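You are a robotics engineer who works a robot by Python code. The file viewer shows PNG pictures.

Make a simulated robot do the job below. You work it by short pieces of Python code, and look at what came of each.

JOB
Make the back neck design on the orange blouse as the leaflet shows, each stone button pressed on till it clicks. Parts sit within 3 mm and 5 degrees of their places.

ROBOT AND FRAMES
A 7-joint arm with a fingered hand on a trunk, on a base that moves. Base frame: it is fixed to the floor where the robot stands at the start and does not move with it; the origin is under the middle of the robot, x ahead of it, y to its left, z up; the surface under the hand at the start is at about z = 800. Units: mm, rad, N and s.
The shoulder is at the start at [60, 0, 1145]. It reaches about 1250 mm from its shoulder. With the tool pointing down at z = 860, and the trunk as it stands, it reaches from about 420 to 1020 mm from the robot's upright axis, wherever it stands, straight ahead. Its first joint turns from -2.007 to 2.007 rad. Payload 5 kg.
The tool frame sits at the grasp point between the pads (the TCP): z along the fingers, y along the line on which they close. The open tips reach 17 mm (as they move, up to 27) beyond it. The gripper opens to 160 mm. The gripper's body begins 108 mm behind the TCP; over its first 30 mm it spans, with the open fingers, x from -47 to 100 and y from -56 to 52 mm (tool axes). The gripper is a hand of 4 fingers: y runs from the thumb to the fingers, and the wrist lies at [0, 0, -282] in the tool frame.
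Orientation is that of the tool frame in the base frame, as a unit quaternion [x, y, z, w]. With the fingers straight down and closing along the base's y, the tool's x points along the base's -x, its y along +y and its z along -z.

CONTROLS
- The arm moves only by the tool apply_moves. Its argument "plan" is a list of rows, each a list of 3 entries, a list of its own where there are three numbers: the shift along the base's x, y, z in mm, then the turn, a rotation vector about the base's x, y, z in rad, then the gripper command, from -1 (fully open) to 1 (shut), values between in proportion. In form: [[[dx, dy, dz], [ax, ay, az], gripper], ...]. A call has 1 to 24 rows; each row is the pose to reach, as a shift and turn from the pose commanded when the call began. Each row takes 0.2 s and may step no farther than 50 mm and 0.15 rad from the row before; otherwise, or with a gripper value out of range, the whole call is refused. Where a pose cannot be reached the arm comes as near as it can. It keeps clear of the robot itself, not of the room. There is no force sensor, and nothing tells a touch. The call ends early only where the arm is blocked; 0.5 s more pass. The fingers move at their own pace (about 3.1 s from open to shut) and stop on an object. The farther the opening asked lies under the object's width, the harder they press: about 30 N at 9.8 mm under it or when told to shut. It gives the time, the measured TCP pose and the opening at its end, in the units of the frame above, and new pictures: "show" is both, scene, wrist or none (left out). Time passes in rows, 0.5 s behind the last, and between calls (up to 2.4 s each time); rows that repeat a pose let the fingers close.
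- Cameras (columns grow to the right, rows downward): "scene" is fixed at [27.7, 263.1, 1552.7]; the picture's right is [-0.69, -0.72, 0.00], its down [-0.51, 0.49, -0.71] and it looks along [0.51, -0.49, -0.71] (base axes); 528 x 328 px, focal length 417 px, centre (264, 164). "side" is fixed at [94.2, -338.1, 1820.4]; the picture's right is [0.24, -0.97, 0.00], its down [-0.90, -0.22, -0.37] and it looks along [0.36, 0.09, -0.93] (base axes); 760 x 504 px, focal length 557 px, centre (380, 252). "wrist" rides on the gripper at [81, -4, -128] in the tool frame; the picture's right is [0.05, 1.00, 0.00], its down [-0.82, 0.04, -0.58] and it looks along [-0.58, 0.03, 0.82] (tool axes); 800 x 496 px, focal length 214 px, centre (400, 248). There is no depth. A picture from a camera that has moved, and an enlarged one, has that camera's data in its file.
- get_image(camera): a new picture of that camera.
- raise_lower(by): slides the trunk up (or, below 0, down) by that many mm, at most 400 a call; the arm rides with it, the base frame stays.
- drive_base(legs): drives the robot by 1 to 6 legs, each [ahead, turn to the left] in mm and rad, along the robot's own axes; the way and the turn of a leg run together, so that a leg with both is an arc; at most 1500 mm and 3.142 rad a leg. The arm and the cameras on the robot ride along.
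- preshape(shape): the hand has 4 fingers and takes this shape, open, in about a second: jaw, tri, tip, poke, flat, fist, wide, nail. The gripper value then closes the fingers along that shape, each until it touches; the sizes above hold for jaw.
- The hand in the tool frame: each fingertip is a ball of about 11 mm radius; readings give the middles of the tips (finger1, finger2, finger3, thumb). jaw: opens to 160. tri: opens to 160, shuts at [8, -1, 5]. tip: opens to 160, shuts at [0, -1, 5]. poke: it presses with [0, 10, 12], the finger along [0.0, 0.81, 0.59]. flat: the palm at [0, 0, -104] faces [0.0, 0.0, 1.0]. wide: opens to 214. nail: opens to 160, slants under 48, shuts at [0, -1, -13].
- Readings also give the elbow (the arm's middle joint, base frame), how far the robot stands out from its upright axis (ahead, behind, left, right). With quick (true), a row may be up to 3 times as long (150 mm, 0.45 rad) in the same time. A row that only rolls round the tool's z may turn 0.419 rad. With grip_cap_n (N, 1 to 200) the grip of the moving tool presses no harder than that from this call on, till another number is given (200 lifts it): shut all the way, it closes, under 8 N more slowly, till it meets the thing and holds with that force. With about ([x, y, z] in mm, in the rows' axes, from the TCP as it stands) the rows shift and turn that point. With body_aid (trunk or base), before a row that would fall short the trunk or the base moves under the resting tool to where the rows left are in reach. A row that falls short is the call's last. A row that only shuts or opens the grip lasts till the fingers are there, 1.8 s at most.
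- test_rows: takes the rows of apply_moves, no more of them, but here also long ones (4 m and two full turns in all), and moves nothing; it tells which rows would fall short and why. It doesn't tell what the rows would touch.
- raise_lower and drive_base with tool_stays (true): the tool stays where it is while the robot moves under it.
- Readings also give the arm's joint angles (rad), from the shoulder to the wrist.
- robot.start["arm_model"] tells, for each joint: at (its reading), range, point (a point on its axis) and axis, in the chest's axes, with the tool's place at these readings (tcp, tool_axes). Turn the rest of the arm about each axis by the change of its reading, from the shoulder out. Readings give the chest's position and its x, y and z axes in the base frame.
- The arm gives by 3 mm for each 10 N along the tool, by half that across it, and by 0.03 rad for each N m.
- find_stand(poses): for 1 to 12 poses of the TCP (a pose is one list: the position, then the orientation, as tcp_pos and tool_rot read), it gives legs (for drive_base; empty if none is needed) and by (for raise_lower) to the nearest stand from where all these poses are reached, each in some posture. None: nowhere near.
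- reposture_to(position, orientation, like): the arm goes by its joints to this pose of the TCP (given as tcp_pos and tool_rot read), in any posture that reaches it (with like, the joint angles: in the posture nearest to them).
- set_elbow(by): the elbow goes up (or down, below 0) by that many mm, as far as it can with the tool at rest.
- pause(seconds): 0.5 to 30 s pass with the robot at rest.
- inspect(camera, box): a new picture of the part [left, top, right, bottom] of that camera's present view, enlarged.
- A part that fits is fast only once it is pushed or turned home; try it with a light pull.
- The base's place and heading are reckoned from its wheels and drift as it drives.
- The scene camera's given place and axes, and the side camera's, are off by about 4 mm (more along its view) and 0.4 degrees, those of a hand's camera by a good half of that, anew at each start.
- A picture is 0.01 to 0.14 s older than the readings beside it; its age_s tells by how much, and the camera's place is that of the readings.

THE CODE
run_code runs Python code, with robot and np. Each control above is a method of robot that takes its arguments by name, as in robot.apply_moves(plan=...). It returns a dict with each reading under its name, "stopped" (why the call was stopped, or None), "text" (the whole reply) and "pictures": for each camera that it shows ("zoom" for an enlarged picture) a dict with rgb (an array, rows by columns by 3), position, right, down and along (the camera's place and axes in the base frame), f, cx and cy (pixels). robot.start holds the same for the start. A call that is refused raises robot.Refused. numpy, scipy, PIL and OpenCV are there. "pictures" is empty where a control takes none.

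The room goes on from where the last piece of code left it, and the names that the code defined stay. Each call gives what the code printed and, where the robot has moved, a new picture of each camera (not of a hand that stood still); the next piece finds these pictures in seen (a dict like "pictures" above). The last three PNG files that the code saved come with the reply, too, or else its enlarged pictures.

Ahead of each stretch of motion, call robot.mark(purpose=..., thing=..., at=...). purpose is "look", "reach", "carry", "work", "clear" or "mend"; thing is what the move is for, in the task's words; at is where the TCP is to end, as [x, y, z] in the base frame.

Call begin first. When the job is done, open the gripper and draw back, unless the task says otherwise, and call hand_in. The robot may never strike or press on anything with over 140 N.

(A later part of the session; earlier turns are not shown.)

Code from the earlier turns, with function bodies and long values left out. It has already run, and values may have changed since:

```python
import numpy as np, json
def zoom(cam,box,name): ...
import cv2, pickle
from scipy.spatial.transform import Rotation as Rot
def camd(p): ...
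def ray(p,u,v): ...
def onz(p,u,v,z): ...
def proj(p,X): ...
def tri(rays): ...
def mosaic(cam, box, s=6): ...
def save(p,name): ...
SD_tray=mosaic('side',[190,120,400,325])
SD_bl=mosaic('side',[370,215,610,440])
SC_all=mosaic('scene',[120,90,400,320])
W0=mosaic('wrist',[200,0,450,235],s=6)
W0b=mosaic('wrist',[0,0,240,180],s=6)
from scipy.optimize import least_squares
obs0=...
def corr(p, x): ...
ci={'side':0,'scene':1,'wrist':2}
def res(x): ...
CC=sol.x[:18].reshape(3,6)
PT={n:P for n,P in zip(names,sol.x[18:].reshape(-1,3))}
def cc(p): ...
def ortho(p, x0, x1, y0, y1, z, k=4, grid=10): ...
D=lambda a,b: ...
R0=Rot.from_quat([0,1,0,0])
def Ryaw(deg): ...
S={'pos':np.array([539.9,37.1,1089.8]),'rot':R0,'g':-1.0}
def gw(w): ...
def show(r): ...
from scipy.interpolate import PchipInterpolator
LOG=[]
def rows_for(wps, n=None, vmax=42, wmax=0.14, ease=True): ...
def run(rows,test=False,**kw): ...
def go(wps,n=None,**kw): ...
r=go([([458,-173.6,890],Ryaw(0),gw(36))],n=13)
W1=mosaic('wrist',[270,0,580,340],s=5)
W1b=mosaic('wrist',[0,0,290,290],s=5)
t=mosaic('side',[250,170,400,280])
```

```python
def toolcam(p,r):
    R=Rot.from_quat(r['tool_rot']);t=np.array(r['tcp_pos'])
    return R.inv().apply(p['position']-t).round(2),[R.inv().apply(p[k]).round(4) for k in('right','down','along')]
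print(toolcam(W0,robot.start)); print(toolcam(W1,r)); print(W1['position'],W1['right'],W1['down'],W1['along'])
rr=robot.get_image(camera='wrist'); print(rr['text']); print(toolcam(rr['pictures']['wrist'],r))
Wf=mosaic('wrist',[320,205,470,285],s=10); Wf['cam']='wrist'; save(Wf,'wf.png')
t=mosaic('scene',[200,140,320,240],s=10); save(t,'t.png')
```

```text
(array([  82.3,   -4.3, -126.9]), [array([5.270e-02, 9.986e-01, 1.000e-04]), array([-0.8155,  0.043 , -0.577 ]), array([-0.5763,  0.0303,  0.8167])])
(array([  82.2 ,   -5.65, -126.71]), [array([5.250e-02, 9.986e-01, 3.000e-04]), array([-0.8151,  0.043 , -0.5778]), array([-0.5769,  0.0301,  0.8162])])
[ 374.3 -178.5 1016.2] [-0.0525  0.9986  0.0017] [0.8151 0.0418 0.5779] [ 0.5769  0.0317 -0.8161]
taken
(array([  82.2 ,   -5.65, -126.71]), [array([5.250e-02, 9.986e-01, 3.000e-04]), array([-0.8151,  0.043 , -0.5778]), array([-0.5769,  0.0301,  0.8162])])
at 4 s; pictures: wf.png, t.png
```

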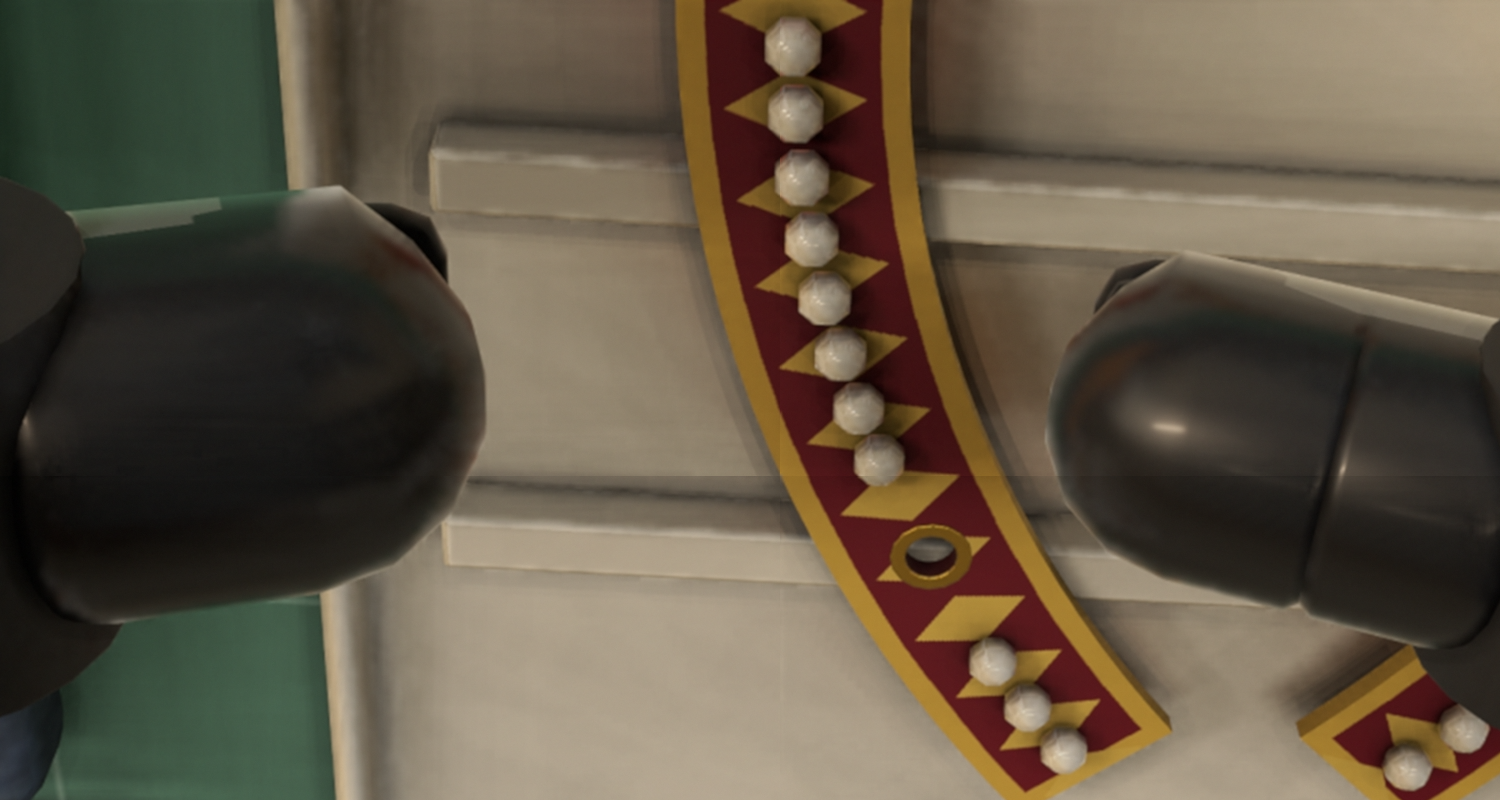

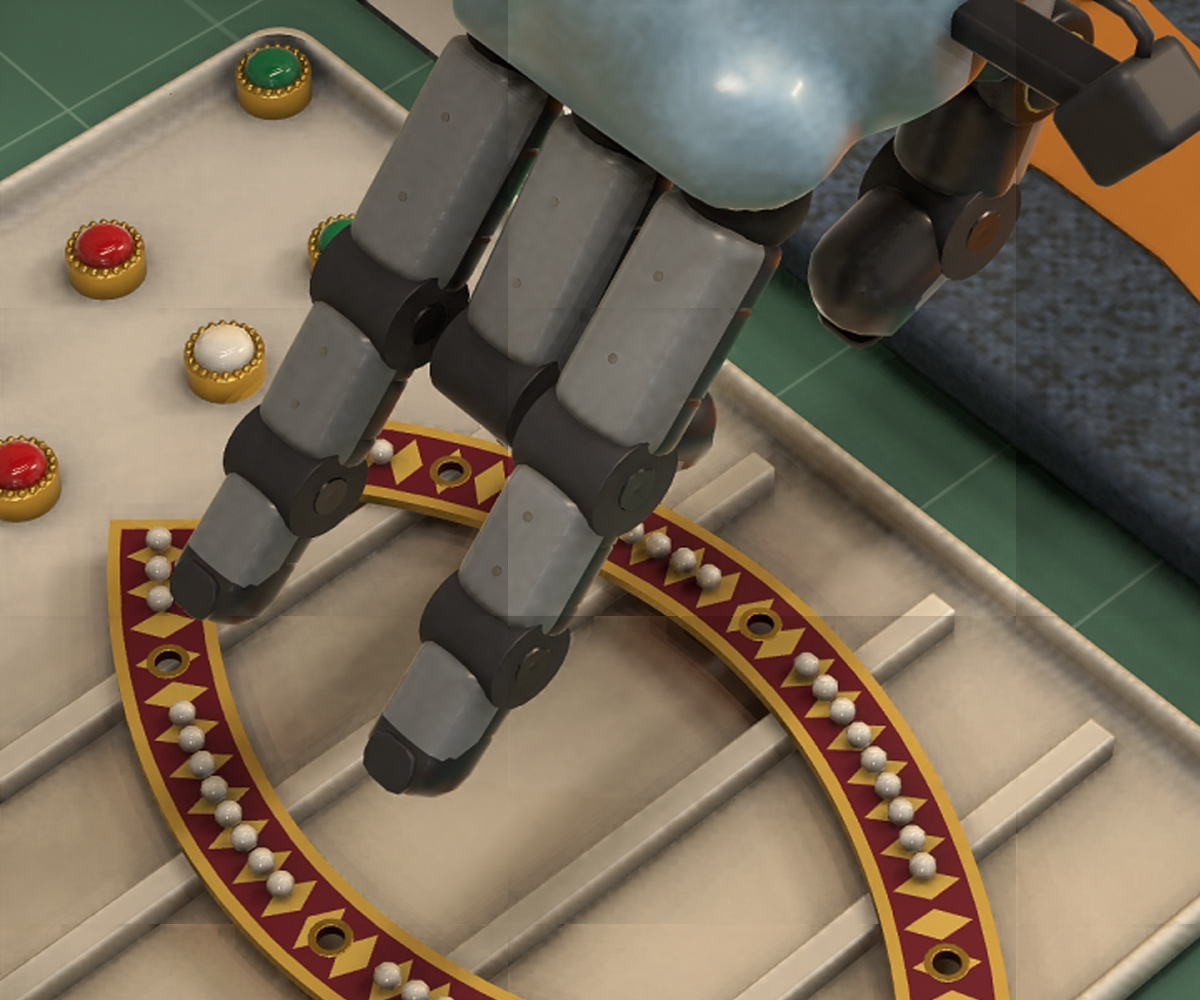

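```python
W0['view']=W0b['view']='v0'
for c in (W1,W1b,Wf): c['view']='v1'
for c in (SD_tray,SD_bl,SC_all): c['view']=None
OBS={k:list(v) for k,v in obs0.items() if not k.startswith('rail')}
def add(c,d):
    for k,(u,v) in d.items(): OBS.setdefault(k,[]).append((c,u,v))
add(W1,{'B3':(935,362),'B2':(652,964),'B1':(715,1302),'A3':(1312,395),'A2':(1283,1005),'g1':(573,1504),'w2':(736,1494),'r2':(943,1511),'r1':(1067,1506),'r3':(718,1600),'w1':(871,1604),'G':(1022,1632),'g2':(485,1633),
        'Bc1':(980,165),'Bc2':(1075,326),'Bc3':(833,1388),'Bc4':(761,1430),'Ac1':(1366,202),'Ac3':(954,1441)})
add(SD_tray,{'Bc1':(690,1110),'Bc2':(651,1052),'Bc3':(837,470),'Bc4':(900,441),'Ac1':(526,1070),'Ac3':(753,407)})
add(SC_all,{'Bc1':(1088,916),'Bc2':(1019,918),'Bc3':(641,589),'Bc4':(651,545),'Ac1':(979,1007),'Ac3':(547,612)})
add(W0,{'Bc3':(672,979),'Bc4':(623,1029),'Ac3':(794,1041)})
add(W1b,{'pLa':(1255,489),'cLa':(1372,648),'cRi':(325,1309),'L2':(818,861),'L3':(118,273),'R1':(86,1271)})
add(SD_bl,{'R3':(884,739),'Q1':(672,909),'Q2':(648,1030)})
# thumb / finger ball centres (tool frame), seen in the wrist picture
NOMB=np.stack([[0.0527,0.9986,0.0],[-0.8155,0.043,-0.577],[-0.5763,0.0303,0.8167]],1); U_,_,V_=np.linalg.svd(NOMB); NOMB=U_@V_
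NOMP=np.array([82.25,-4.9,-126.8])
def toolpose_from_cam(p):
    B=np.stack([p['right'],p['down'],p['along']],1);U,_,Vt=np.linalg.svd(B);B=U@Vt
    R=B@NOMB.T
    return p['position']-R@NOMP,R
def camtool(p):
    q=dict(p);q['position']=NOMP.copy();q['right'],q['down'],q['along']=NOMB.T;return q
for n,tip in(('f2',r['fingertips'][1]),('th',r['fingertips'][3])): print(n,proj(camtool(Wf),tip))
TIPOBS=[(Wf,np.array(r['fingertips'][1]),1215,432),(Wf,np.array(r['fingertips'][3]),303,402)]
GROUPS=[(['A1','A2','A3','B1','B2','B3'],.2),(['Bc1','Bc2','Bc3','Bc4','Ac1','Ac3'],.2),(['cLi','cLo','cRi','cRo','cLa'],.2),(['w1','r3','g2','r1','r2','w2','g1'],.2),(['L2','L3','R2','R3','Q1','Q2'],.2),(['L1','R1'],.2)]
SIG={}
VV={}
MOUNT=np.zeros(6)
from scipy.sparse import lil_matrix
def camfix(c,C,V):
    if c['cam']=='wrist':
        q=corr(c,C[2]); v=V.get(c['view'])
        if v is not None:
            t,_=toolpose_from_cam(c); Rv=Rot.from_rotvec(v[3:]).as_matrix()
            q['position']=t+v[:3]+Rv@(q['position']-t)
            for k in('right','down','along'): q[k]=Rv@q[k]
        return q
    return corr(c,C[ci[c['cam']]])
def BA(verbose=True,sp=0.4,sr=0.001):
    global CC,PT,VV
    names=list(OBS); idx={n:i for i,n in enumerate(names)}
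    cams={id(c):c for n in names for c,_,_ in OBS[n]}
    views=sorted({c['view'] for c in cams.values() if c['view']})
    X0=np.array([PT[n] if n in PT else tri([ray(camfix(c,CC,VV),u,v) for c,u,v in OBS[n]])[0] for n in names])
    bycam={k:[(idx[n],u,v,SIG.get(n,1.0)) for n in names for c,u,v in OBS[n] if id(c)==k] for k in cams}
    bycam={k:np.array(v) for k,v in bycam.items()}
    nv=len(views)
    def res(x):
        C=x[:18].reshape(3,6);V=dict(zip(views,x[18:18+6*nv].reshape(-1,6)));X=x[18+6*nv:].reshape(-1,3);r=[]
        for k,c in cams.items():
            a=bycam[k]; s=(1.0 if c['cam']!='wrist' else 1.3)
            r.append(((proj(camfix(c,C,V),X[a[:,0].astype(int)])-a[:,1:3])/(s*a[:,3:4])).ravel())
        for i,s in enumerate((1,1,0.55)): r.append(C[i]/(s*np.array([3,3,5,.005,.005,.005])))
        for v in V.values(): r.append(v/np.array([sp]*3+[sr]*3))
        for grp,s in GROUPS:
            zz=np.array([X[idx[g],2] for g in grp if g in idx]); r.append((zz-zz.mean())/s)
        for c,tip,u,v in TIPOBS: r.append((proj(corr(camtool(c),C[2]),tip)-[u,v])/(0.6*c['f']/140))
        return np.concatenate(r)
    x0=np.r_[CC.ravel(),np.concatenate([VV.get(v,np.zeros(6)) for v in views]),X0.ravel()]
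    sol=least_squares(res,x0,loss='soft_l1',f_scale=1.5,x_scale='jac',max_nfev=30)
    x=sol.x;CC=x[:18].reshape(3,6);VV=dict(zip(views,x[18:18+6*nv].reshape(-1,6)))
    PT.update(dict(zip(names,x[18+6*nv:].reshape(-1,3))))
    print('cost',round(sol.cost,1),'n',len(sol.fun)-len(x));print(CC.round(4))
    for v in views: print(v,VV[v][:3].round(2),(VV[v][3:]*1000).round(2))
    for n in names:
        e=[np.round(proj(camfix(c,CC,VV),PT[n])-[u,v],1).tolist() for c,u,v in OBS[n]]
        if verbose or np.abs(e).max()>3: print(n,PT[n].round(1),e)
    for c,tip,u,v in TIPOBS: print('tip',(proj(corr(camtool(c),CC[2]),tip)-[u,v]).round(1))
def cc(p): return camfix(p,CC,VV)
for n in ('g1','w2','r2','r1','r3','w1','G','g2'): SIG[n]=2
for n in ('L1','L2','L3','R1','R2'): SIG[n]=1.5
BA()
print(toolpose_from_cam(W1)[0],toolpose_from_cam(W0)[0])
# tray floor, rail top, table
```

```text
f2 [1234.19858355  462.81779755]
th [335.47326805 452.54173419]
cost 29.6 n 175
[[-9.7590e-01  3.0170e+00  2.5880e-01 -2.1000e-03  3.0000e-04  1.7000e-03]
 [-2.6495e+00  8.4020e-01 -2.7010e+00 -7.0000e-04 -4.8000e-03  5.0000e-04]
 [ 1.3629e+00  2.6411e+00  1.4214e+00  8.0000e-04  1.1000e-03  4.0000e-04]]
v0 [-0.19  0.02 -0.01] [ 0.36  0.06 -0.41]
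v1 [ 0.22 -0.07  0.03] [-0.22  0.14  0.34]
A1 [539.8 -67.2 813.5] [[0.2, -0.2], [0.1, 0.2], [0.1, -0.1]]
A2 [456.4 -44.4 813.5] [[0.8, -0.5], [0.3, 0.9], [-0.0, -0.5], [0.4, 0.6]]
A3 [361.3 -78.3 813.4] [[0.4, -0.2], [-0.0, -0.2], [0.3, -0.1]]
B1 [ 538.5 -152.1  813.5] [[0.2, -0.1], [0.4, 0.6], [-0.1, 0.1], [0.4, 0.6]]
B2 [ 454.4 -172.1  813.5] [[0.1, 0.2], [-0.2, 0.4], [0.4, -0.1], [-0.5, 0.2]]
B3 [ 360.6 -135.4  813.5] [[-0.3, -0.4], [0.7, 0.1], [-0.0, 0.1]]
T1 [564.9  35.7 813. ] [[0.2, -0.3], [0.3, 0.1], [0.4, -0.1]]
T2 [365.5  38.8 813.3] [[0.3, -0.1], [0.1, 0.0], [0.3, -0.1]]
P1 [652.5  35.2 812.6] [[0.1, 0.1], [-0.0, -0.2], [0.4, -0.1]]
P2 [616.1  35.6 812.9] [[-0.2, 0.4], [0.1, -0.1], [-0.0, 0.6]]
cLi [ 558.7 -400.6  821.3] [[0.2, 0.2], [0.2, -0.6], [0.8, -0.4]]
cLo [ 549.1 -319.8  821.3] [[0.6, -0.6], [-0.1, 0.7], [0.2, -0.7]]
cRi [ 555.  -558.1  821.1] [[-0.1, -0.5], [-1.2, 0.9], [-0.8, 0.3], [-0.4, -0.3]]
cRo [ 541.5 -638.   821.2] [[0.2, 0.2], [-0.4, 0.3]]
cLa [ 404.1 -276.   821.2] [[0.7, -0.8], [-0.8, -0.3], [-0.1, -0.2], [0.3, -1.0]]
pLs [ 541.2 -330.2  822.2] [[0.0, -0.2], [0.2, -0.2], [0.3, -0.3]]
pLa [ 383.9 -287.1  822.1] [[-0.3, -0.3], [-0.1, 0.5], [0.3, 0.2], [-0.7, -0.1]]
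pLb [ 258.  -303.2  822.5] [[-0.0, 0.1], [-0.1, -0.1]]
pRs [ 533.5 -626.6  822.5] [[-0.0, -0.2], [0.2, 0.1]]
L1 [ 541.8 -378.9  832.3] [[-0.5, 0.6], [1.4, -1.8], [0.9, 0.5]]
L2 [ 440.9 -375.4  829.5] [[-0.8, 0.8], [1.3, -0.1], [-0.3, 0.3], [0.2, 1.1]]
L3 [ 368.1 -422.4  829.5] [[-0.6, 1.0], [1.7, -0.9], [0.3, 0.6]]
R1 [ 536.7 -578.4  832.3] [[-0.5, 0.5], [1.7, -1.1], [0.5, 0.4], [0.0, 0.4]]
R2 [ 436.3 -576.4  829.5] [[-0.2, 0.0], [0.1, -0.5]]
G [669.5 -41.9 810.3] [[0.3, -0.0], [-0.4, 0.2], [-1.0, 0.2], [0.9, -0.4]]
w1 [656.9 -92.4 810.5] [[-0.2, -0.4], [0.7, -0.6], [-0.9, 1.3], [1.7, -1.6]]
r3 [ 656.3 -140.6  810.5] [[-0.6, -0.8], [0.1, -0.6], [-1.0, 1.0], [0.3, -3.5]]
g2 [ 677.4 -213.5  810.5] [[-0.6, -0.6], [-0.6, -0.3], [-1.4, -2.2]]
r1 [609.7 -43.8 810.4] [[-0.1, -0.1], [0.4, -1.5], [-1.0, 0.4], [2.4, -0.6]]
r2 [613.1 -79.5 810.5] [[-0.4, -0.2], [0.0, -0.5], [-1.0, 1.1], [0.6, -1.8]]
w2 [ 608.4 -139.8  810.5] [[-0.2, -0.2], [-0.4, -0.4], [-0.9, 1.3], [0.3, -3.1]]
g1 [ 615.5 -185.8  810.5] [[-0.3, -0.4], [-0.5, 0.4], [-1.6, 0.9], [0.2, -1.5]]
Bc1 [ 339.7 -133.6  813.4] [[0.1, 0.3], [0.3, 1.7], [-0.8, -0.0]]
Bc2 [ 355.5 -115.9  813.4] [[0.0, 0.3], [-0.5, -0.1], [0.9, -0.1]]
Bc3 [ 565.9 -118.7  813.3] [[1.7, 2.2], [0.4, 0.5], [0.2, 0.1], [-0.8, -0.1]]
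Bc4 [ 581.4 -136.3  813.4] [[-0.7, 0.7], [-0.2, 0.3], [-0.9, 0.4], [-0.5, -0.5]]
Ac1 [340.4 -79.6 813.4] [[-0.7, -0.2], [-0.6, 0.7], [-1.3, -0.3]]
Ac3 [582.4 -84.2 813.4] [[-1.1, -0.6], [-0.8, -0.2], [-0.4, -0.3], [-0.1, -0.2]]
R3 [ 366.1 -525.7  829.5] [[-0.0, 0.0]]
Q1 [ 301.1 -472.4  829.5] [[0.0, -0.0]]
Q2 [ 264.9 -471.5  829.5] [[-0.0, -0.0]]
tip [ 0.3 -7.5]
tip [ 4.  11.7]
[ 456.659388   -173.38776251  889.47940682] [ 539.85033367   37.69366876 1089.89997193]
at 4 s; pictures: none, as the robot has not moved
```

```python
ct=corr(camtool(Wf),CC[2]); print(ct['position'])
def onx(p,u,v,x):
    o,d=ray(p,u,v); return o+d*(x-o[0])/d[0]
for nm,(u,v) in {'th1':(372,203),'th2':(400,205),'th3':(432,220),'th4':(446,255),'th5':(447,275),'f1':(1160,259),'f2':(1112,270),'f3':(1097,305)}.items():
    print(nm,[onx(ct,u,v,x).round(1).tolist() for x in(7,5,3,0)])
# overlay vertical ticks at rail end, strip corner, button
def crop(c,X,half=60,k=5,pts=()):
    u,v=proj(c,X);u0,v0=int(u-half),int(v-half)
    im=np.zeros((2*half,2*half,3),np.uint8)
    M=np.array([[1/k,0,u0+0.5/k-0.5],[0,1/k,v0+0.5/k-0.5]])
    im=cv2.warpAffine(c['rgb'],M,(2*half*k,2*half*k),flags=cv2.INTER_CUBIC|cv2.WARP_INVERSE_MAP)
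    for P,col in pts:
        for q in np.atleast_2d(proj(c,P)): cv2.circle(im,(int(round((q[0]-u0)*k-.5)),int(round((q[1]-v0)*k-.5))),1,col,-1)
    return im
def circ(X,r,n=40): a=np.arange(n)*2*np.pi/n; return np.array(X)+np.stack([r*np.cos(a),r*np.sin(a),0*a],1)
def tick(X,zs): return np.array([[X[0],X[1],z] for z in zs])
C_=(0,255,255);M_=(255,0,255)
sc=cc(SC_all)
rail=tri([ray(cc(SD_tray),963,1036),ray(sc,1148,742),ray(cc(W1),444,477)]);print('rail',rail)
ims=[crop(sc,PT['Bc1'],40,6,[(tick(PT['Bc1'],813.4-np.arange(5)),C_)]),
     crop(sc,rail[0],40,6,[(tick(rail[0],rail[0][2]-np.arange(10)),C_)]),
     crop(sc,PT['g1'],40,6,[(circ([*PT['g1'][:2],802.5],10),C_),(circ([*PT['g1'][:2],809.5],10),M_)])]
w=cc(W1)
ims2=[crop(w,PT['g1'],60,4,[(circ([*PT['g1'][:2],802.5],10),C_),(circ([*PT['g1'][:2],809.5],10),M_)]),
      crop(w,PT['B3'],60,4,[(circ(PT['B3'],3),C_),(circ(PT['B3'],5),M_)]),
      crop(cc(W1b),PT['L3']-[0,0,4],80,3,[(circ([*PT['L3'][:2],821.2],2.5),C_),(circ([*PT['L3'][:2],827.5],2.5),M_),(circ(PT['L3'],1.2),C_)])]
save(np.vstack([np.hstack(ims),np.hstack(ims2)]),'t.png')
```

```text
[  79.34870603   -3.38219078 -127.1631807 ]
th1 [[7.0, -28.4, 0.1], [5.0, -29.1, 3.6], [3.0, -29.8, 7.1], [0.0, -30.8, 12.4]]
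th2 [[7.0, -26.5, -0.0], [5.0, -27.1, 3.5], [3.0, -27.8, 7.0], [0.0, -28.7, 12.3]]
th3 [[7.0, -24.1, -1.9], [5.0, -24.7, 1.6], [3.0, -25.2, 5.1], [0.0, -26.1, 10.3]]
th4 [[7.0, -22.6, -6.3], [5.0, -23.1, -3.0], [3.0, -23.6, 0.4], [0.0, -24.4, 5.4]]
th5 [[7.0, -22.2, -8.8], [5.0, -22.7, -5.5], [3.0, -23.2, -2.3], [0.0, -24.0, 2.6]]
f1 [[7.0, 24.9, -2.6], [5.0, 25.7, 0.8], [3.0, 26.5, 4.2], [0.0, 27.6, 9.4]]
f2 [[7.0, 21.4, -4.4], [5.0, 22.1, -1.0], [3.0, 22.8, 2.4], [0.0, 23.8, 7.5]]
f3 [[7.0, 19.9, -8.9], [5.0, 20.5, -5.7], [3.0, 21.2, -2.4], [0.0, 22.2, 2.5]]
rail (array([ 380.20026468, -209.19550526,  810.50516119]), [np.float64(3.931250430411186), np.float64(2.0452642812249873), np.float64(1.9935333242826367)])
at 4 s; pictures: t.png
```

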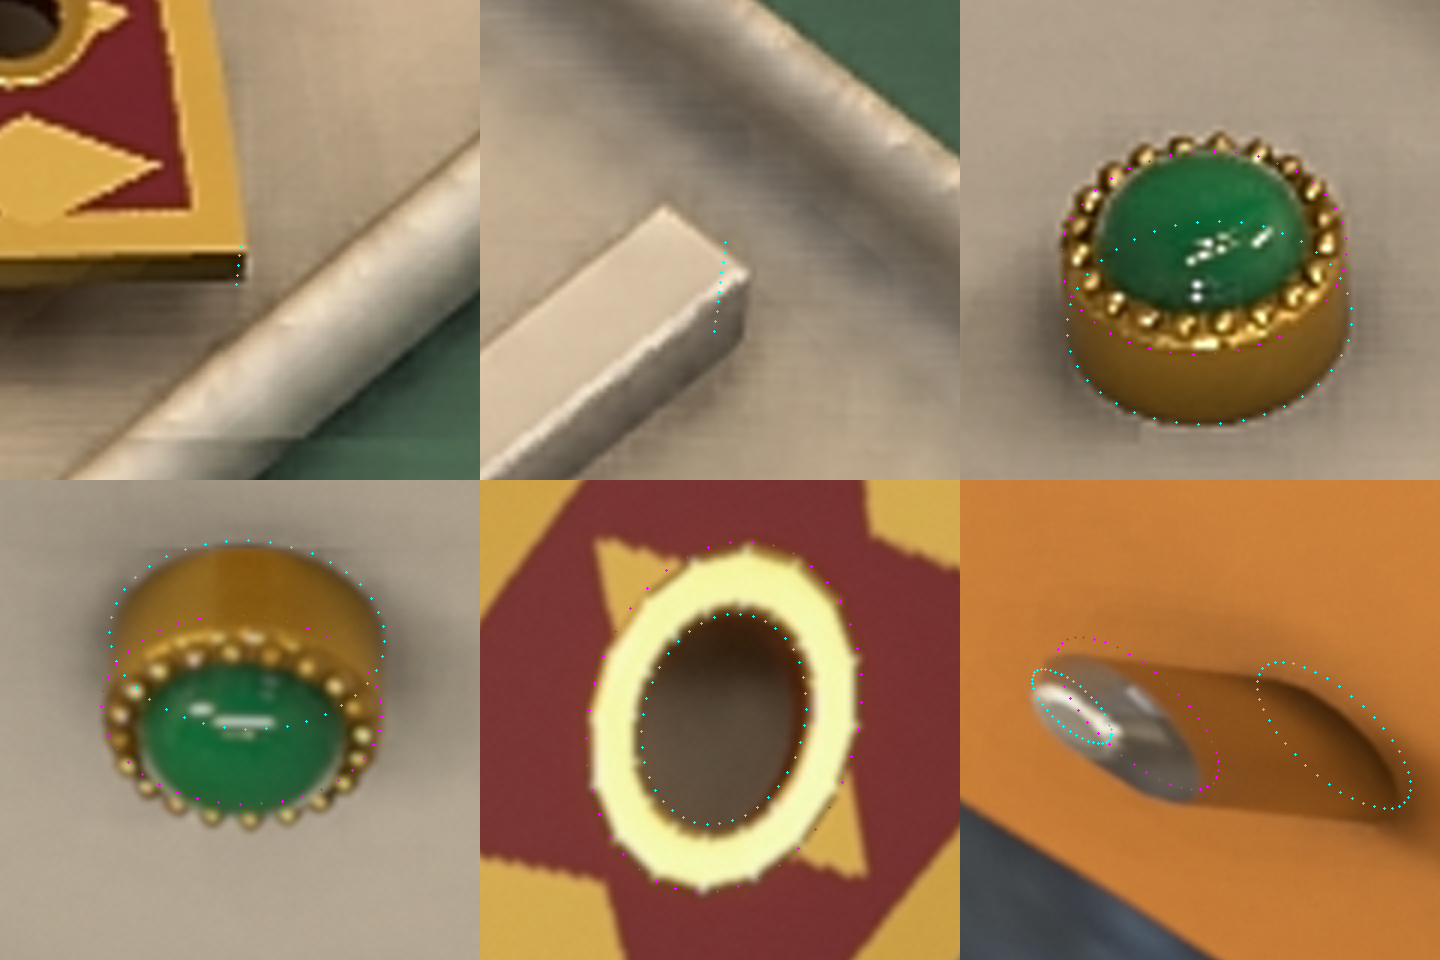

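```python
W1c=mosaic('wrist',[600,30,790,200],s=5); W1c['cam']='wrist';W1c['view']='v1'
ims=[]
for c in (SD_tray,SC_all,W0,W1c):
    ims.append(ortho(cc(c),325,400,45,100,812,k=7,grid=5))
top=np.hstack(ims)
ims=[]
for c in (SD_tray,SC_all,W0,W1):
    ims.append(ortho(cc(c),640,700,-235,-180,812,k=7,grid=5))
save(np.vstack([top,np.hstack(ims)]),'t.png')
ct1=corr(camtool(W1),CC[2])
print('thumb joint',[onx(ct1,175,1158,x).round(1) for x in(11,13,15)],'finger joint',[onx(ct1,1080,1215,x).round(1) for x in(11,13,15)])
```

```text
thumb joint [array([ 11. , -56.3, -17.4]), array([ 13. , -54.7, -20.6]), array([ 15. , -53.2, -23.8])] finger joint [array([ 11. ,  51.8, -21.1]), array([ 13. ,  50.1, -24.2]), array([ 15. ,  48.5, -27.3])]
at 4 s; pictures: t.png
```

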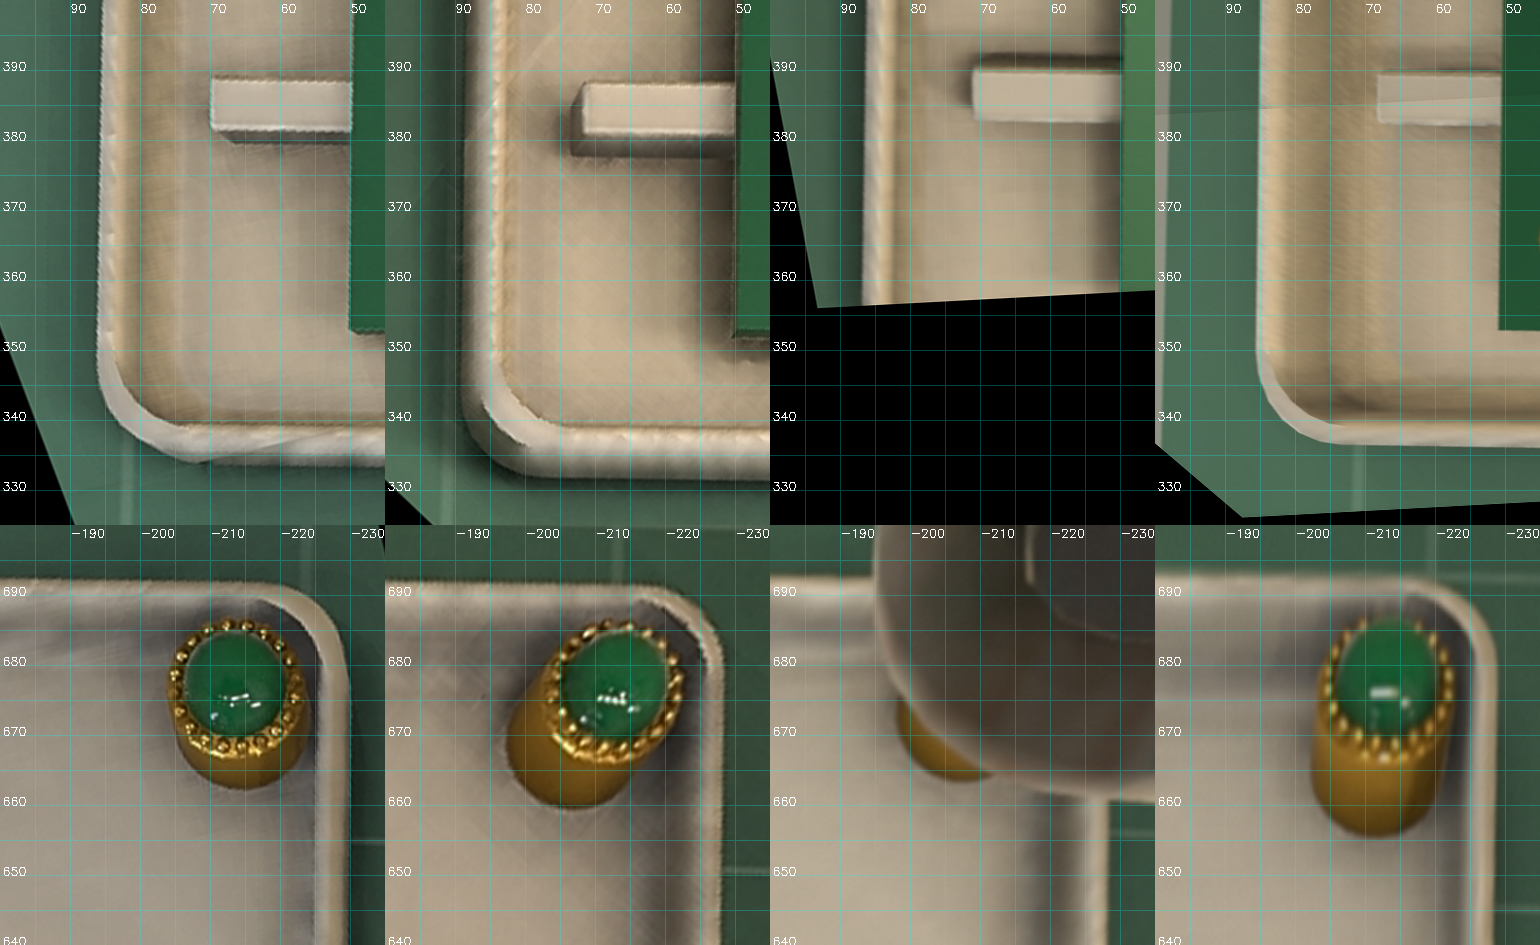

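```python
def RT(yaw,tilt=2.0,pitch=0.0): return Rot.from_euler('z',yaw,degrees=True)*Rot.from_euler('x',tilt,degrees=True)*Rot.from_euler('y',pitch,degrees=True)*R0
sd=cc(dict(camd(robot.start['pictures']['side']),cam='side',view=None))
print('blue tray',[onz(sd,u,v,z).round(0) for u,v in((617,435),(633,297)) for z in (815,835)])
robot.mark(purpose='reach',thing='right neck border',at=[462,-43.5,808])
r=go([([461,-70,868],RT(-1),gw(36)),([463,-43.5,826],RT(-1),gw(36))],n=7)
NV=[1]
def wshot(box,s=5,name=None):
    c=mosaic('wrist',box,s=s); c['cam']='wrist'; c['view']='v%d'%len(LOG)
    if name: save(c,name)
    return c
def tp(c):
    t,R=toolpose_from_cam(c); e=(Rot.from_matrix(R)*R0.inv()).as_euler('xyz',degrees=True); return t.round(2),e.round(2)
W2=wshot([240,0,560,380],4,'w2.png'); print(tp(W2))
```

```text
blue tray [array([ 243., -719.,  815.]), array([ 240., -712.,  835.]), array([ 499., -728.,  815.]), array([ 491., -720.,  835.])]
t 5.9 pos [465.3, -43.2, 823.5] rpy [ 1.83  0.24 -0.91] w 36.0 stop None cmd [463.  -43.5 826. ]
  tips [[29.4, 125.2, -15.0], [0.1, 28.3, -12.0], [-30.5, 121.9, -12.5], [-0.8, -30.8, -13.9]] q [0.281, 0.539, 0.169, 2.443, -0.305, 0.18, -1.388] elbow [345.0, -72.8, 1553.9]
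(array([466.33, -44.07, 823.41]), array([ 1.9 ,  0.08, -1.09]))
at 6 s; pictures: scene, wrist, side, w2.png
```

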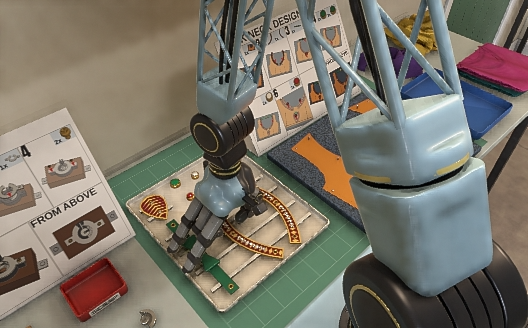

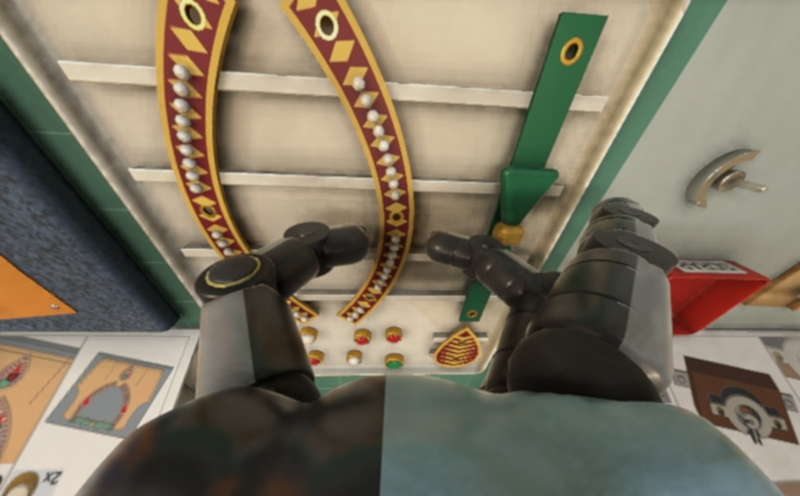

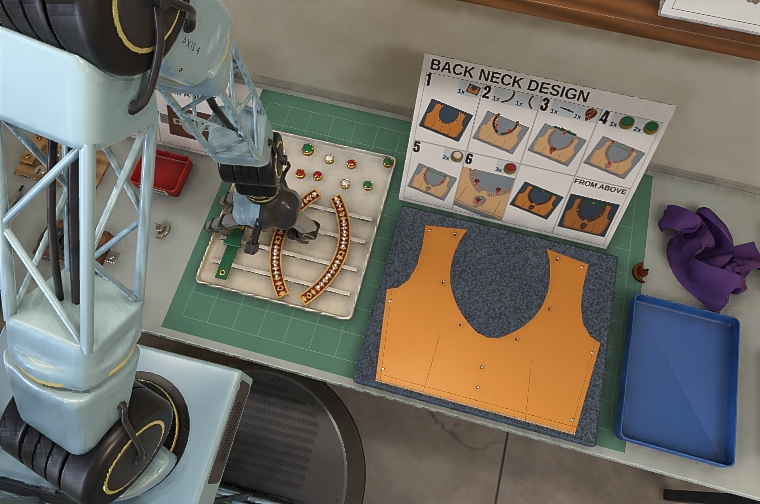

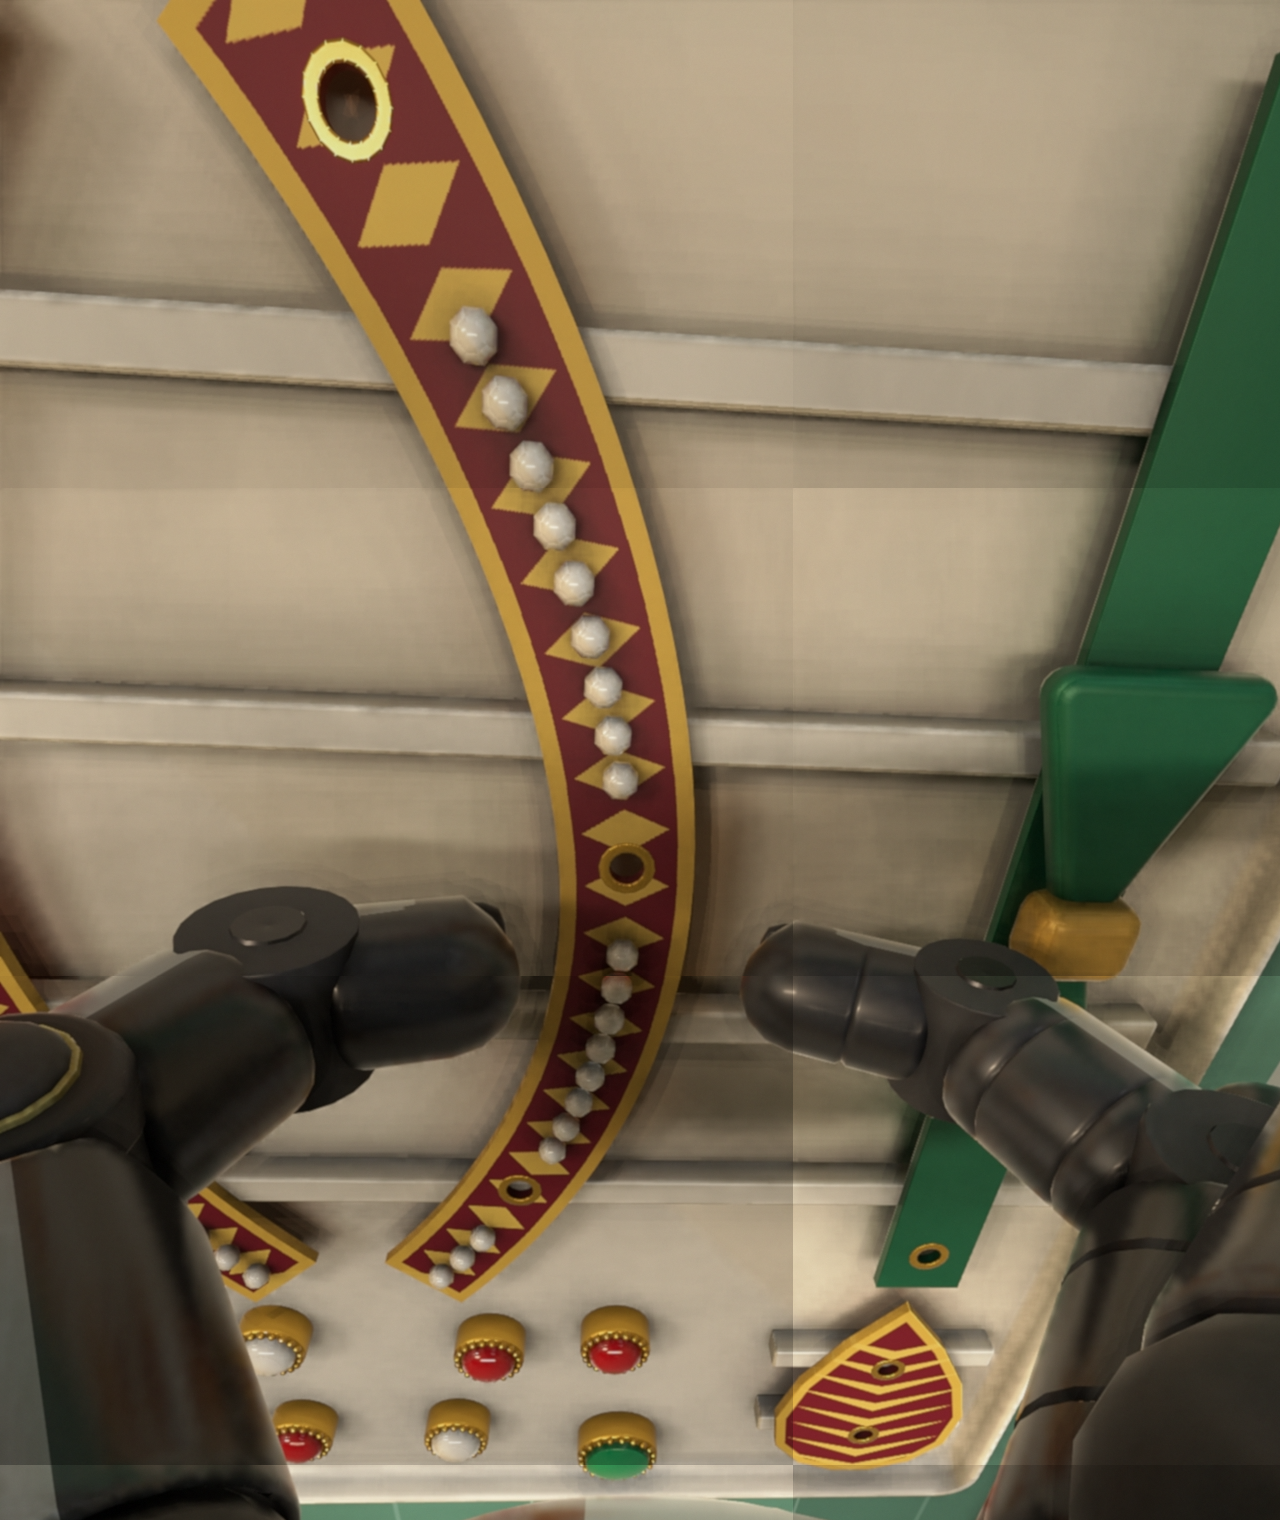

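```python
rr=robot.get_image(camera='wrist'); print({k:v for k,v in rr.items() if k!='pictures'}); print(tp(rr['pictures']['wrist']))
add(W2,{'A3':(347,100),'A2':(626,867),'A1':(520,1189),'T1':(928,1255),'P2':(887,1369),'P1':(863,1434),'Ac3':(462,1301),'Bc4':(255,1302)})
BA(False)
print(tp(W2)); print({n:PT[n].round(1) for n in('A1','A2','A3','T1','T2','P1','P2')})
def shot(cam,box,s=6,name=None):
    c=mosaic(cam,box,s=s); c['cam']=cam; c['view']=None
    if name: save(c,name)
    return c
t=shot('scene',[150,200,280,305],8)
im=t['rgb'].copy()
for n in('T1','T2','A3','A2'):
    u,v=proj(cc(t),PT[n]); cv2.circle(im,(int(u),int(v)),3,(0,255,255),-1)
save(im,'t.png')
```

```text
{'stopped': None, 'text': 'taken', 'taken': ''}
(array([466.33, -44.07, 823.41]), array([ 1.9 ,  0.08, -1.09]))
cost 34.5 n 191
[[-1.0412e+00  2.9590e+00  3.2010e-01 -2.1000e-03  7.0000e-04  1.6000e-03]
 [-2.5078e+00  1.1653e+00 -2.2058e+00 -1.0000e-04 -4.8000e-03  7.0000e-04]
 [ 1.3871e+00  2.6582e+00  1.4951e+00  1.1000e-03  9.0000e-04 -2.0000e-04]]
v0 [-0.1  -0.22 -0.07] [ 0.36 -0.19 -0.66]
v1 [ 0.35 -0.36  0.07] [-0.25 -0.01  0.02]
v2 [-0.18  0.73  0.03] [-0.02  0.42  0.62]
r3 [ 656.4 -140.9  810.5] [[-0.6, -0.7], [0.1, -0.5], [-1.0, 1.1], [0.3, -3.4]]
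tip [ 0.7 -6.9]
tip [ 3.8 11.7]
(array([466.33, -44.07, 823.41]), array([ 1.9 ,  0.08, -1.09]))
{'A1': array([539.9, -67.5, 813.4]), 'A2': array([456.5, -44.8, 813.4]), 'A3': array([361.5, -78.6, 813.4]), 'T1': array([565. ,  35.2, 813. ]), 'T2': array([365.7,  38.4, 813.3]), 'P1': array([652.3,  34.7, 813.1]), 'P2': array([616.1,  35.1, 813.2])}
at 6 s; pictures: t.png
```

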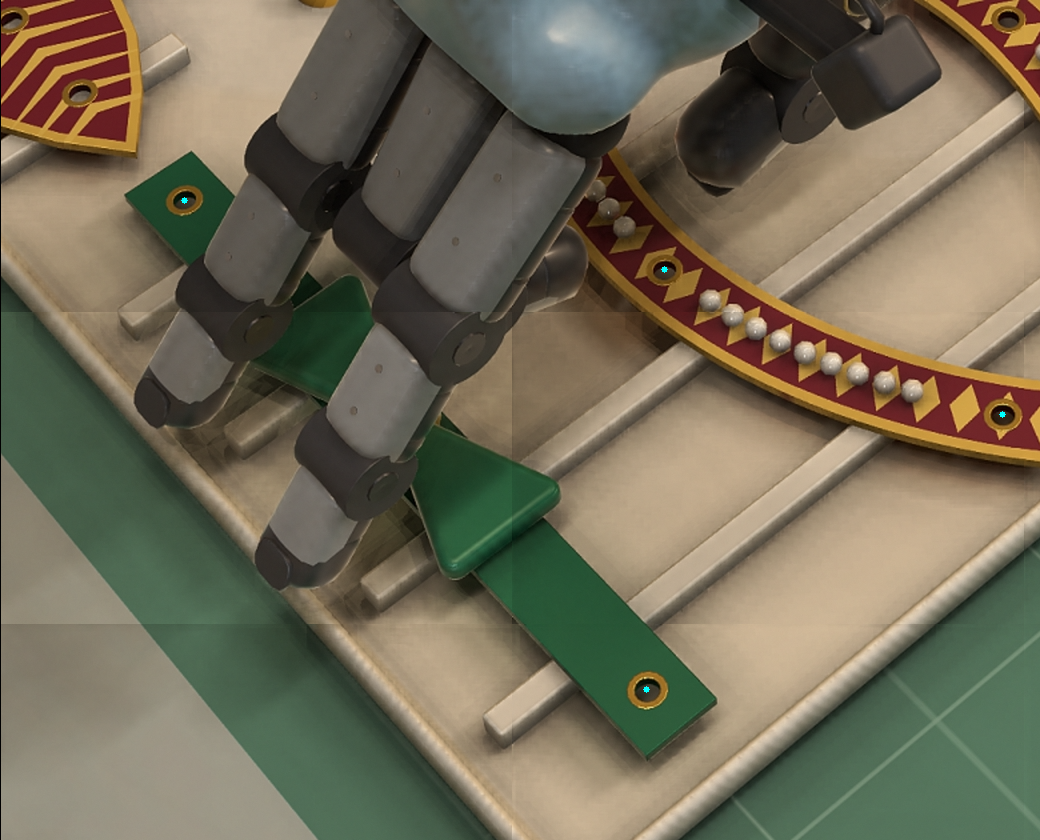

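```python
def meas(r=None):
    r=r or S['last']
    c=robot.get_image(camera='wrist')['pictures']['wrist']
    t,e=tp(c)
    return (t+np.array(r['tcp_pos']))/2,e
r=go([(S['pos']+[-3.5,-0.4,-13.5],RT(-1),gw(36))],n=4)
W3=wshot([240,0,560,380],4,'w3.png'); print(tp(W3))
```

```text
t 7.1 pos [458.3, -43.4, 812.5] rpy [ 1.83  0.24 -0.91] w 36.0 stop None cmd [459.5 -43.9 812.5]
  tips [[29.4, 125.2, -15.0], [0.1, 28.3, -12.0], [-30.6, 124.9, -15.4], [-0.8, -30.8, -13.9]] q [0.264, 0.564, 0.143, 2.456, -0.318, 0.14, -1.381] elbow [354.0, -73.9, 1544.7]
(array([458.73, -44.05, 812.44]), array([ 2.01,  0.08, -1.04]))
at 7 s; pictures: scene, wrist, side, w3.png
```

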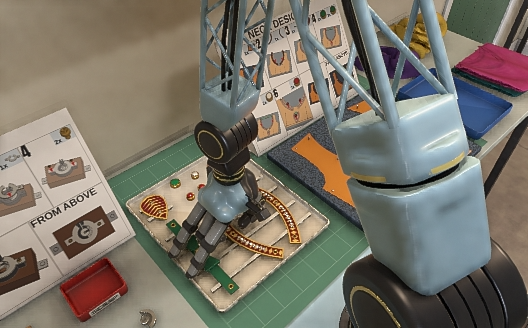

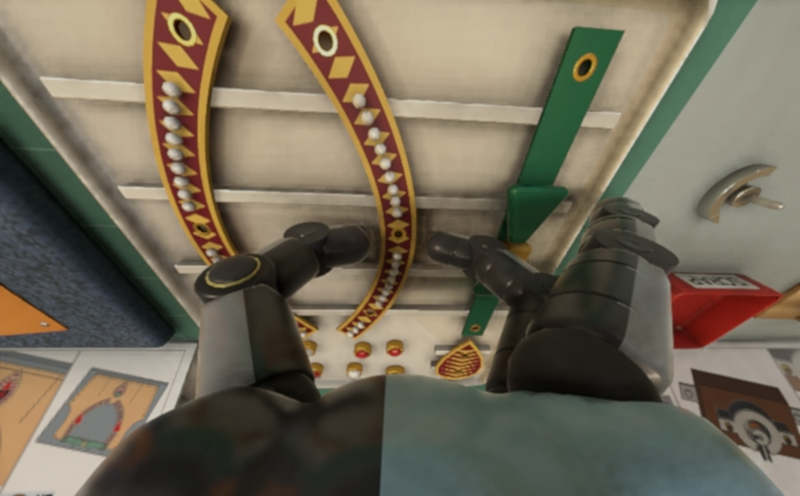

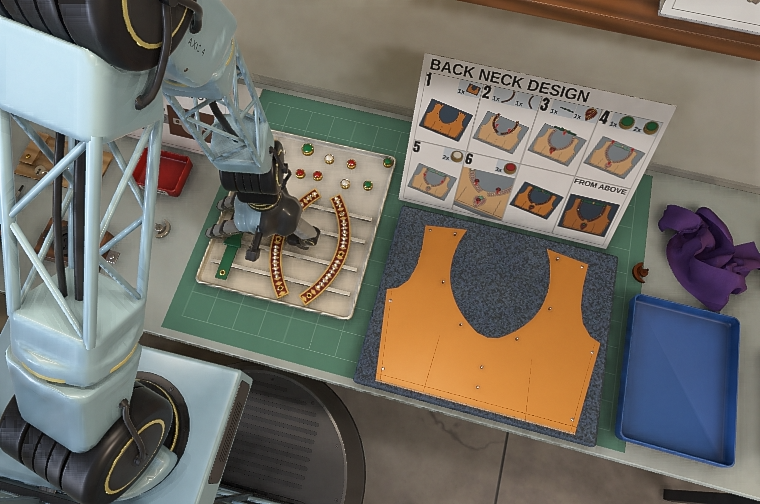

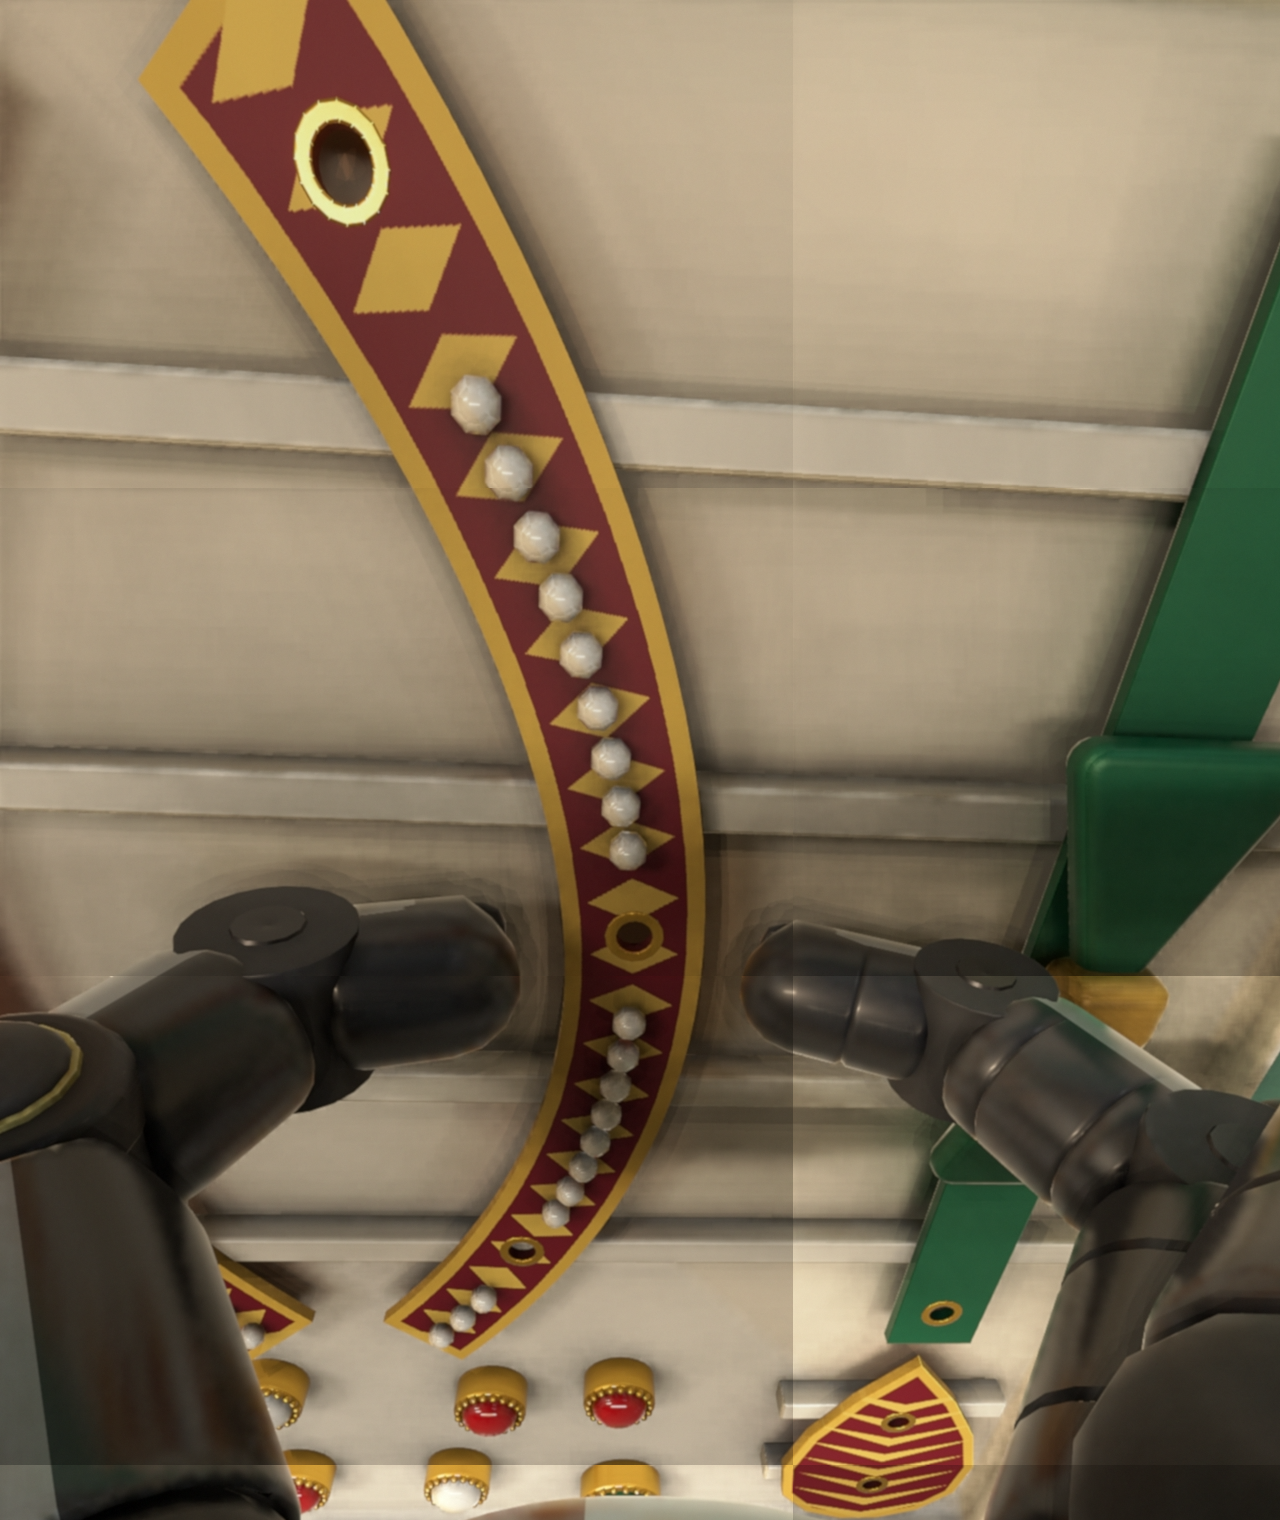

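```python
add(W3,{'A3':(341,162),'A2':(633,935),'A1':(521,1251),'T1':(941,1313),'P2':(898,1421),'P1':(872,1485),'Ac3':(461,1358)})
r=go([([462.6,-44.0,808.2],RT(-1),gw(36))],n=2)
r=run([(S['pos'],S['rot'],1.0)]*2,grip_cap_n=8)
W4=wshot([240,0,560,380],4,'w4.png'); print(tp(W4))
```

```text
t 7.9 pos [461.2, -43.9, 806.0] rpy [ 1.83  0.24 -0.91] w 36.0 stop None cmd [462.6 -44.  808.2]
  tips [[29.4, 125.2, -15.0], [0.1, 28.3, -12.0], [-30.6, 124.9, -15.4], [-0.8, -30.8, -13.9]] q [0.255, 0.578, 0.136, 2.449, -0.319, 0.131, -1.377] elbow [359.3, -72.5, 1541.0]
t 9.8 pos [460.8, -41.9, 808.7] rpy [ 2.41  0.02 -0.8 ] w 16.7 stop None cmd [462.6 -44.  808.2]
  tips [[29.4, 114.2, -7.9], [-0.2, 15.6, -13.9], [-30.0, 114.8, -6.6], [0.1, -22.5, -14.5]] q [0.276, 0.576, 0.155, 2.449, -0.318, 0.134, -1.386] elbow [357.6, -76.3, 1542.1]
(array([461.23, -43.89, 809.59]), array([ 2.7 , -0.01, -0.88]))
at 10 s; pictures: scene, wrist, side, w4.png
```

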